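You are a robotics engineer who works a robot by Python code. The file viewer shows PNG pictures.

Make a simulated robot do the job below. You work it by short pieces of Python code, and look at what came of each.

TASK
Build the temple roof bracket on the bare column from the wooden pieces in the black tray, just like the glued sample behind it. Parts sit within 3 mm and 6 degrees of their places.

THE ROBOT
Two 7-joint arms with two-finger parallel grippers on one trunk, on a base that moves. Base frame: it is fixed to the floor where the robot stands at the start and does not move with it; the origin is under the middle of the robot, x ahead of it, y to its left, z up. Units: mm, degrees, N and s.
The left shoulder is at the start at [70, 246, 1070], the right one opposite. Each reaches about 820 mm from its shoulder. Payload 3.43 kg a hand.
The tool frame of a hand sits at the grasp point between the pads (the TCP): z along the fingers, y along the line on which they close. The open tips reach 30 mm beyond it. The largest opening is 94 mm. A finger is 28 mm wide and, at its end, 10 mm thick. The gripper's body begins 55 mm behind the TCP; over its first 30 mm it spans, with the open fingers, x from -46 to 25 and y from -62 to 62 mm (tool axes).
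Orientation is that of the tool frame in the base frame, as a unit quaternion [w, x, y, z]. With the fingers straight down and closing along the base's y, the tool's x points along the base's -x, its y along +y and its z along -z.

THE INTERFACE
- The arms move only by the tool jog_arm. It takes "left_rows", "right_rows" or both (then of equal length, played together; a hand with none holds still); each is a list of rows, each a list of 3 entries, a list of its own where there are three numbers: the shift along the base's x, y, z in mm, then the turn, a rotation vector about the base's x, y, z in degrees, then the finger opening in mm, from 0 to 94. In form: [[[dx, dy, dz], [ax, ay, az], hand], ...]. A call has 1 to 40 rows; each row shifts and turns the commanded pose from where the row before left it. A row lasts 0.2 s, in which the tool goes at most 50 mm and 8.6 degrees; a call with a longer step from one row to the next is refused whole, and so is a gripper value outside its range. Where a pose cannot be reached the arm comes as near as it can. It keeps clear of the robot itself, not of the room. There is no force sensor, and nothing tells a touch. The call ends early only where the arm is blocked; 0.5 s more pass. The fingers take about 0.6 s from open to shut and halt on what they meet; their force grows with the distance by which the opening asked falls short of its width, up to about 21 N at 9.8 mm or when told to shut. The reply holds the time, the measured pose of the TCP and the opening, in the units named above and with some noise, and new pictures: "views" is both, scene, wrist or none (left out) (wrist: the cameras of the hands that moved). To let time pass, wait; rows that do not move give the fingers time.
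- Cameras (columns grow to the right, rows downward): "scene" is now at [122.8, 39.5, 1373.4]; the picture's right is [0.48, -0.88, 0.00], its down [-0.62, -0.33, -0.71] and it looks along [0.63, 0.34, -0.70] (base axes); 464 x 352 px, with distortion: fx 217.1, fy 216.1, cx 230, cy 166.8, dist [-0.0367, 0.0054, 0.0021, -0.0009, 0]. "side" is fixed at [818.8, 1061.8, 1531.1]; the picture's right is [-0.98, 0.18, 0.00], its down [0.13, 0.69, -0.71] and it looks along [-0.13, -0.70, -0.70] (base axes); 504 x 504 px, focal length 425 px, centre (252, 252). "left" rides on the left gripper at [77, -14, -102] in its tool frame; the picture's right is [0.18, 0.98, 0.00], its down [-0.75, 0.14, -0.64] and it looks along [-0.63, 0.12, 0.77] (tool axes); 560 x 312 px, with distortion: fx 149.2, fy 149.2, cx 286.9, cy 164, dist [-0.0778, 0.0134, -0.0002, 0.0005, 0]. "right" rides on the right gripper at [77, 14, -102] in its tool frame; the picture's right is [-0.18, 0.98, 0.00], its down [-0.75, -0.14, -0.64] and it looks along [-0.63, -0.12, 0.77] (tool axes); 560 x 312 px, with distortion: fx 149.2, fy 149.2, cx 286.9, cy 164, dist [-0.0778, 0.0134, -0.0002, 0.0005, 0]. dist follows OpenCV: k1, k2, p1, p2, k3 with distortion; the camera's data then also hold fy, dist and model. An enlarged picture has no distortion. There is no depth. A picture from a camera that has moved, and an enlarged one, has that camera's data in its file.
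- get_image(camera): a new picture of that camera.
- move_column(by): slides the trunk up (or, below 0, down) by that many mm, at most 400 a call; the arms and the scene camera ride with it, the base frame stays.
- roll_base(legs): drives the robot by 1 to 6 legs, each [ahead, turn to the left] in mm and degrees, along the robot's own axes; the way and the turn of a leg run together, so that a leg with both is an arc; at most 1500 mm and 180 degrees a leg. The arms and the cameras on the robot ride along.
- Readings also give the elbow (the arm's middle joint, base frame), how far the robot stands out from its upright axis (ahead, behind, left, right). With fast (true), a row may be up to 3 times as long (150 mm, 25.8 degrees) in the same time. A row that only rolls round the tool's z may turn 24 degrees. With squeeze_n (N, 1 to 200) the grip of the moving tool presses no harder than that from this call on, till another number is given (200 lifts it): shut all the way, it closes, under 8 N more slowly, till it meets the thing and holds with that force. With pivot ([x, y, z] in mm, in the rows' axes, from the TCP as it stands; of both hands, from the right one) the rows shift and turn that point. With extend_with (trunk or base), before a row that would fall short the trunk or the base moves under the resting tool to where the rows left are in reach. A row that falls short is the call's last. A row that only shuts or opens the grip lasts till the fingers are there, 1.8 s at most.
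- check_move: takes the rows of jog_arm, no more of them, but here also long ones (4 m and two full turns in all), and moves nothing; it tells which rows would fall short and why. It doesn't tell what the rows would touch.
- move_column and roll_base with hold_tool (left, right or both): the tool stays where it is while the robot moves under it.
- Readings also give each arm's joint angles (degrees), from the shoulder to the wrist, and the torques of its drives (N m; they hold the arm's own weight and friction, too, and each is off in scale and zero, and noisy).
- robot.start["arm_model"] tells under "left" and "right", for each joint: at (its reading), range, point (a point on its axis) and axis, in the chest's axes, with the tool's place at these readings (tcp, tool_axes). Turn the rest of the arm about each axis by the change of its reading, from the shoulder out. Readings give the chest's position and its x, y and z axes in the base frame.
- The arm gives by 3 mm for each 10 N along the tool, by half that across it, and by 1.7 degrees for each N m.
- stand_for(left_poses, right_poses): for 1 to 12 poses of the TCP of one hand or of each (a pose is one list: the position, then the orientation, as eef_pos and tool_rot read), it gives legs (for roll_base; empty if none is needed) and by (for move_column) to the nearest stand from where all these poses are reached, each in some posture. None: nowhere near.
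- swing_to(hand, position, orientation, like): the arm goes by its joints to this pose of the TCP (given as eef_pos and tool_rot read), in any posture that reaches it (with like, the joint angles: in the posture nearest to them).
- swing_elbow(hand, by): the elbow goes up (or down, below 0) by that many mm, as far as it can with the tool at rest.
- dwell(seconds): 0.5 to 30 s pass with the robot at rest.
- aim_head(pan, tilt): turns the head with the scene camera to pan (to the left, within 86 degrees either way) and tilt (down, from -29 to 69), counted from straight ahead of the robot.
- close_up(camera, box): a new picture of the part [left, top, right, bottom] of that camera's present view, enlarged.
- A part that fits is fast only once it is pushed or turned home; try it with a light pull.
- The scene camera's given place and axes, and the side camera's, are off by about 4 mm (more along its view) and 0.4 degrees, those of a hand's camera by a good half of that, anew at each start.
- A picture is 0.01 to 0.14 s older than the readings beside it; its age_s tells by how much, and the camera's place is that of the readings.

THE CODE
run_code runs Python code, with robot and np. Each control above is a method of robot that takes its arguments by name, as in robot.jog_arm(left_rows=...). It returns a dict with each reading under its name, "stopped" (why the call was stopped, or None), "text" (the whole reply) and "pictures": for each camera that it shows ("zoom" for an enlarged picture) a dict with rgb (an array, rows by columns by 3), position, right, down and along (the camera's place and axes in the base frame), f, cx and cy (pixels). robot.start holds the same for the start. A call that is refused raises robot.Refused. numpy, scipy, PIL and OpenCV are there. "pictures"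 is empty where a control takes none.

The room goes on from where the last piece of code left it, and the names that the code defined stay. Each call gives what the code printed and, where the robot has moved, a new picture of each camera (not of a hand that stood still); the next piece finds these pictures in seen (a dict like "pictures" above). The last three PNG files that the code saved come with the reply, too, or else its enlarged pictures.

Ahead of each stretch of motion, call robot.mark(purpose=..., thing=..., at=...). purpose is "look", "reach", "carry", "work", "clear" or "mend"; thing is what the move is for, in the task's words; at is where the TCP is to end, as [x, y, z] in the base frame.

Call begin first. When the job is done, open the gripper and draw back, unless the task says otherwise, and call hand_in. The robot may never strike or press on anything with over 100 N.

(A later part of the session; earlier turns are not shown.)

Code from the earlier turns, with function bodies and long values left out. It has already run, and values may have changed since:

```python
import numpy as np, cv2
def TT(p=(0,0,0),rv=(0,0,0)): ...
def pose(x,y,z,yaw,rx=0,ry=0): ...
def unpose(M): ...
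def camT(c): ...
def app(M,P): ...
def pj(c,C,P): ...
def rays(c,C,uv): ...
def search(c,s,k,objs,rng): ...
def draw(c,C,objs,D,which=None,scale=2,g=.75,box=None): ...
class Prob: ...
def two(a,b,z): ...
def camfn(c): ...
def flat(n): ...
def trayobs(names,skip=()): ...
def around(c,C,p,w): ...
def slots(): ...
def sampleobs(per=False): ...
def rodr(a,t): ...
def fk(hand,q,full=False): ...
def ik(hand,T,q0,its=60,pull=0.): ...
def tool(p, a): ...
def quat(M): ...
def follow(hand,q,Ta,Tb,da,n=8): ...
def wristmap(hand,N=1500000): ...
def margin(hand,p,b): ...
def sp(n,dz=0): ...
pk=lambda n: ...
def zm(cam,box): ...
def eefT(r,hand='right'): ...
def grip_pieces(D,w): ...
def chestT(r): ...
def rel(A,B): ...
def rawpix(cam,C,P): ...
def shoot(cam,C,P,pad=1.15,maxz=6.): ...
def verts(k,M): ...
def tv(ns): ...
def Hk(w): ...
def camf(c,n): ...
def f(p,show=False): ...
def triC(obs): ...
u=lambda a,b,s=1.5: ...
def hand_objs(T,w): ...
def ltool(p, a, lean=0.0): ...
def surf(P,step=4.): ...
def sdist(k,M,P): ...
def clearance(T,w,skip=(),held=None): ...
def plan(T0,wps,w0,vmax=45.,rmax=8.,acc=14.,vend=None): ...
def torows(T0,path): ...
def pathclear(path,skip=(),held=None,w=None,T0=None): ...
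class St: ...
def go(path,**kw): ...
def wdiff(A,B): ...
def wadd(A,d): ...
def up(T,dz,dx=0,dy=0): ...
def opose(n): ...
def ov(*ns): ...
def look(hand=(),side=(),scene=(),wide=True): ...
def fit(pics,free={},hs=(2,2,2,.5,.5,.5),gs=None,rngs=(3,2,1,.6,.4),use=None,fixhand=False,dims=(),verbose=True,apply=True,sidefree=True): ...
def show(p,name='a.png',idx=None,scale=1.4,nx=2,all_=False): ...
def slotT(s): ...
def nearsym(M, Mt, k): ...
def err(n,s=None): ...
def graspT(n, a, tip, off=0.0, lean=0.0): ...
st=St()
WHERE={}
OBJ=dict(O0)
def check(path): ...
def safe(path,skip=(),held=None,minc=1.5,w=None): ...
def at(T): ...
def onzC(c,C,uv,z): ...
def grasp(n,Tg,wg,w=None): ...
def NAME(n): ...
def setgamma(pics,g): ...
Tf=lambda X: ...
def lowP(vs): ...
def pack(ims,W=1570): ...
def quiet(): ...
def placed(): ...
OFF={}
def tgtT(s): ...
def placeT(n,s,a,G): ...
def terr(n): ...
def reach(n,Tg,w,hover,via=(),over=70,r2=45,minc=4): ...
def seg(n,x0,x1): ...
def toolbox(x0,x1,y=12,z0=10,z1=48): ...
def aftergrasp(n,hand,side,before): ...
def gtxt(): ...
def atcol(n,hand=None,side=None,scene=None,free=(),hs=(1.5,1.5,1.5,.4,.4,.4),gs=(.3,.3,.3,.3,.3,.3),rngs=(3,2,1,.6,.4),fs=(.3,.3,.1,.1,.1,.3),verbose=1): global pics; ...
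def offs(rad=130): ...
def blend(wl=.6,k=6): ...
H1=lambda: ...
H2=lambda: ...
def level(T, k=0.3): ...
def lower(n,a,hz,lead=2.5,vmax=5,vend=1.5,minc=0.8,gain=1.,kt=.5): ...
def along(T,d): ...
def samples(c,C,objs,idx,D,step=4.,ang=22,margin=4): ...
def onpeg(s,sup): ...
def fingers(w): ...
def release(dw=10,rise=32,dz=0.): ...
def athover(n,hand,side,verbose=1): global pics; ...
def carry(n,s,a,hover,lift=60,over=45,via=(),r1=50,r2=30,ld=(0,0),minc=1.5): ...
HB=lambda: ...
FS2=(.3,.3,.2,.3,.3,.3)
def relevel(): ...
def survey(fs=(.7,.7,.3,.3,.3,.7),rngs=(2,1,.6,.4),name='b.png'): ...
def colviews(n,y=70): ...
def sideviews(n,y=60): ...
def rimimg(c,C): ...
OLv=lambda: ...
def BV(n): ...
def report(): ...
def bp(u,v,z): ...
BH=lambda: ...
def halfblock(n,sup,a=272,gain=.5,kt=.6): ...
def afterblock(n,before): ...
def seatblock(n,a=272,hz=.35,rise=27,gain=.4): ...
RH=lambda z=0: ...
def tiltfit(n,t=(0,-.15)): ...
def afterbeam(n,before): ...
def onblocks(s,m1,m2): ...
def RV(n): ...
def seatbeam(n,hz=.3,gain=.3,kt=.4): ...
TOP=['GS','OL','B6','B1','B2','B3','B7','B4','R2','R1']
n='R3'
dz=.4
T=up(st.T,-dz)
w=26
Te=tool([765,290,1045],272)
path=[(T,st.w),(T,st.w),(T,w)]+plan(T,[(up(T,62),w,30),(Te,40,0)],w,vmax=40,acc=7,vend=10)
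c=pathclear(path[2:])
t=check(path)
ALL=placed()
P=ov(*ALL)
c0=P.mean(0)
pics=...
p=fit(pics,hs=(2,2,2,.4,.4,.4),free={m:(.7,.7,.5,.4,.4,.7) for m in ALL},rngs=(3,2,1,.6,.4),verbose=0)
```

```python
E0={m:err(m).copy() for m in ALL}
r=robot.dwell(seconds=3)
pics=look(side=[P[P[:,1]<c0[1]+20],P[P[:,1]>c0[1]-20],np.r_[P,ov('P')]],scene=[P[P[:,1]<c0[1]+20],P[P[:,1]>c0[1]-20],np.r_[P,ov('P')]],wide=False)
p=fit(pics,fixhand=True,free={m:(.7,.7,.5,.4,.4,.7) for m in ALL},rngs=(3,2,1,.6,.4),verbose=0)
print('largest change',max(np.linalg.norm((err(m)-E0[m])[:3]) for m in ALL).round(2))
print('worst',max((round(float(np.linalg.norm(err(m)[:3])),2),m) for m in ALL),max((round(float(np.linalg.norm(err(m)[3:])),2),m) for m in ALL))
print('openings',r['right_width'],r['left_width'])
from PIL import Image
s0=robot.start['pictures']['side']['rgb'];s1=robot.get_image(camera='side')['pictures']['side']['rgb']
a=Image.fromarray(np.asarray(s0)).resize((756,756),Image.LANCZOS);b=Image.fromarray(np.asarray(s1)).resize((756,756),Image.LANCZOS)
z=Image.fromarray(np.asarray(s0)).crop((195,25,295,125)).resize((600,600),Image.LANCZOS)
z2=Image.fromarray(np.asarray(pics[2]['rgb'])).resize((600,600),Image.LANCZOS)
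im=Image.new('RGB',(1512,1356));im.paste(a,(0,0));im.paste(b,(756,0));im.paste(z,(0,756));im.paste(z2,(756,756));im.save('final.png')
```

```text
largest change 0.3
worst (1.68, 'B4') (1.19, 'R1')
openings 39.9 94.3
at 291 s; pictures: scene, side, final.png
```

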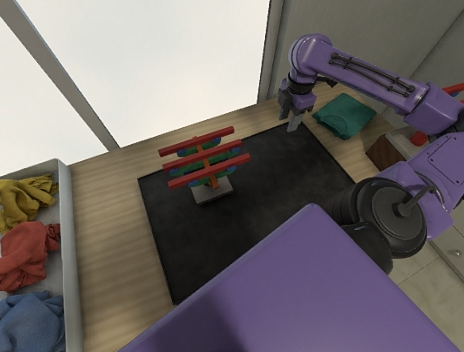

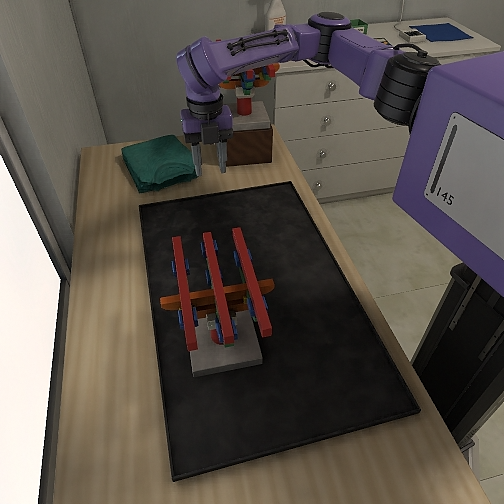

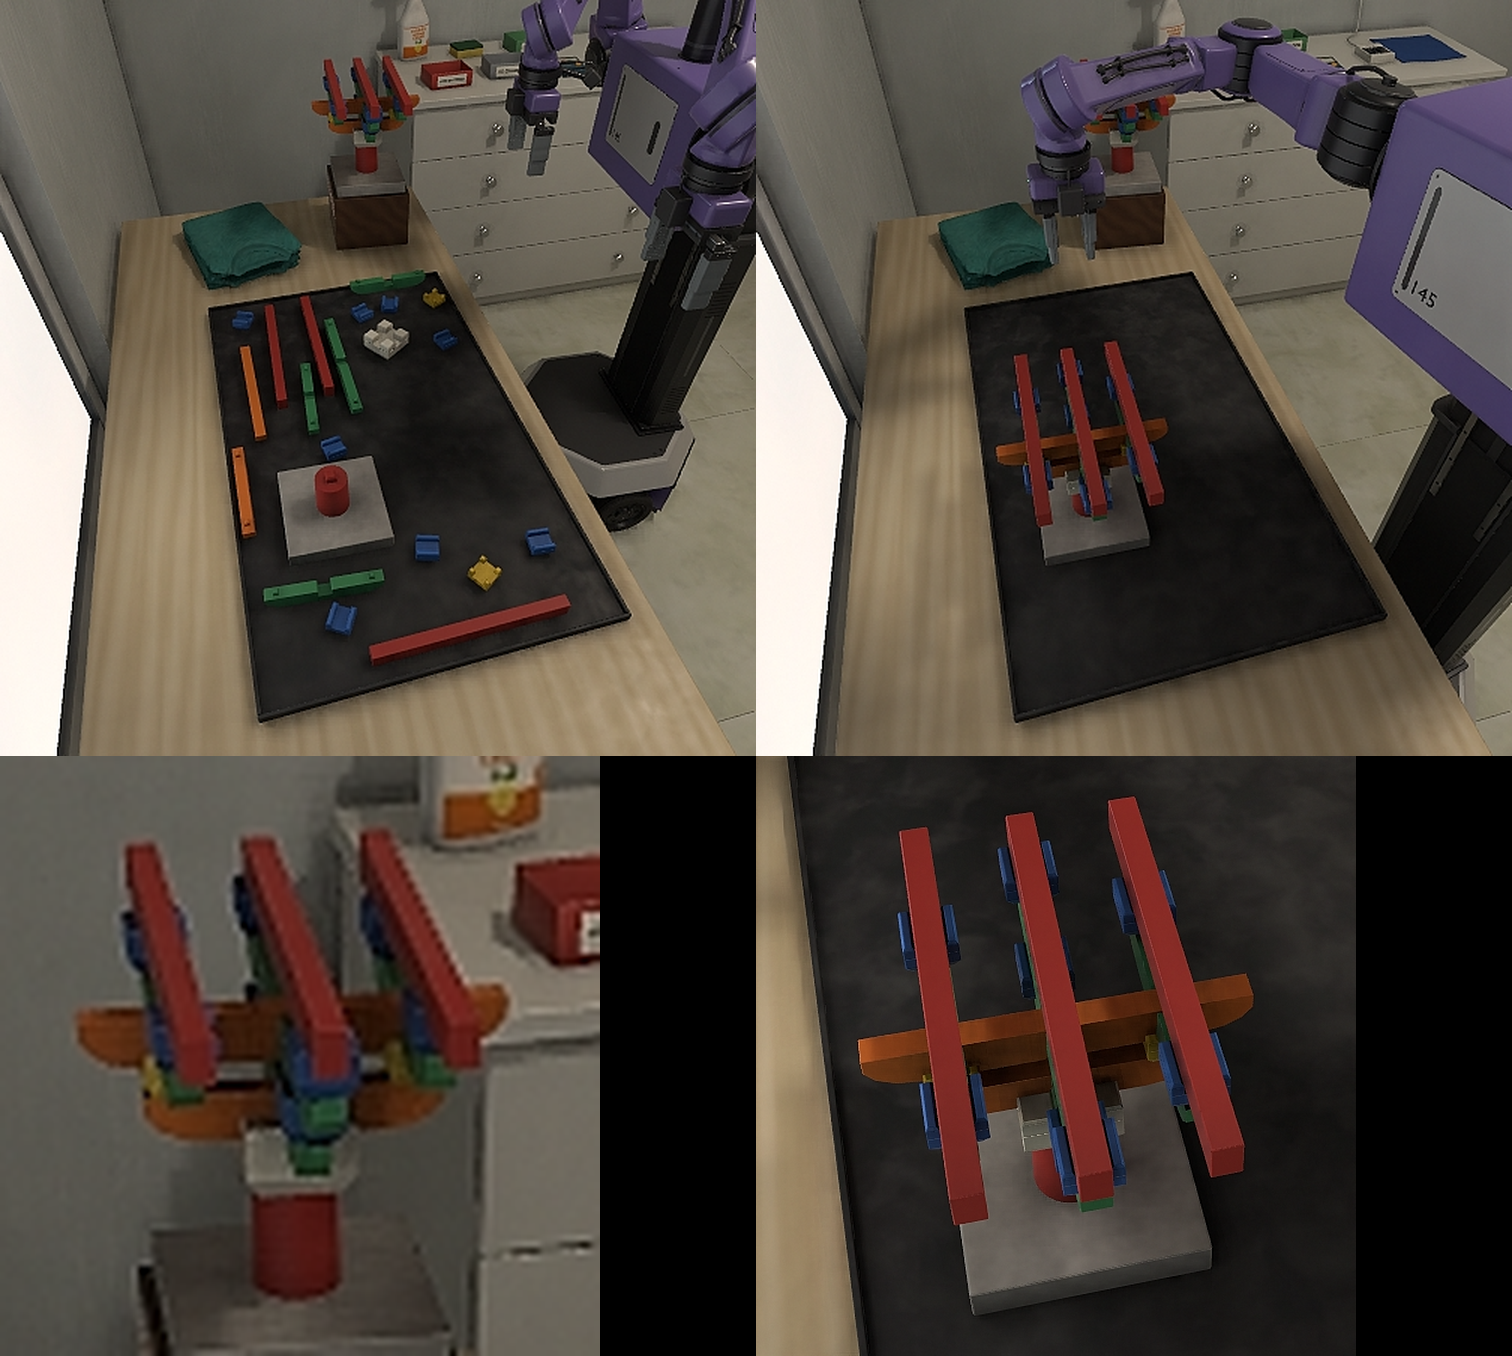

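Request:
hand_in()

```text
Handed in.
```

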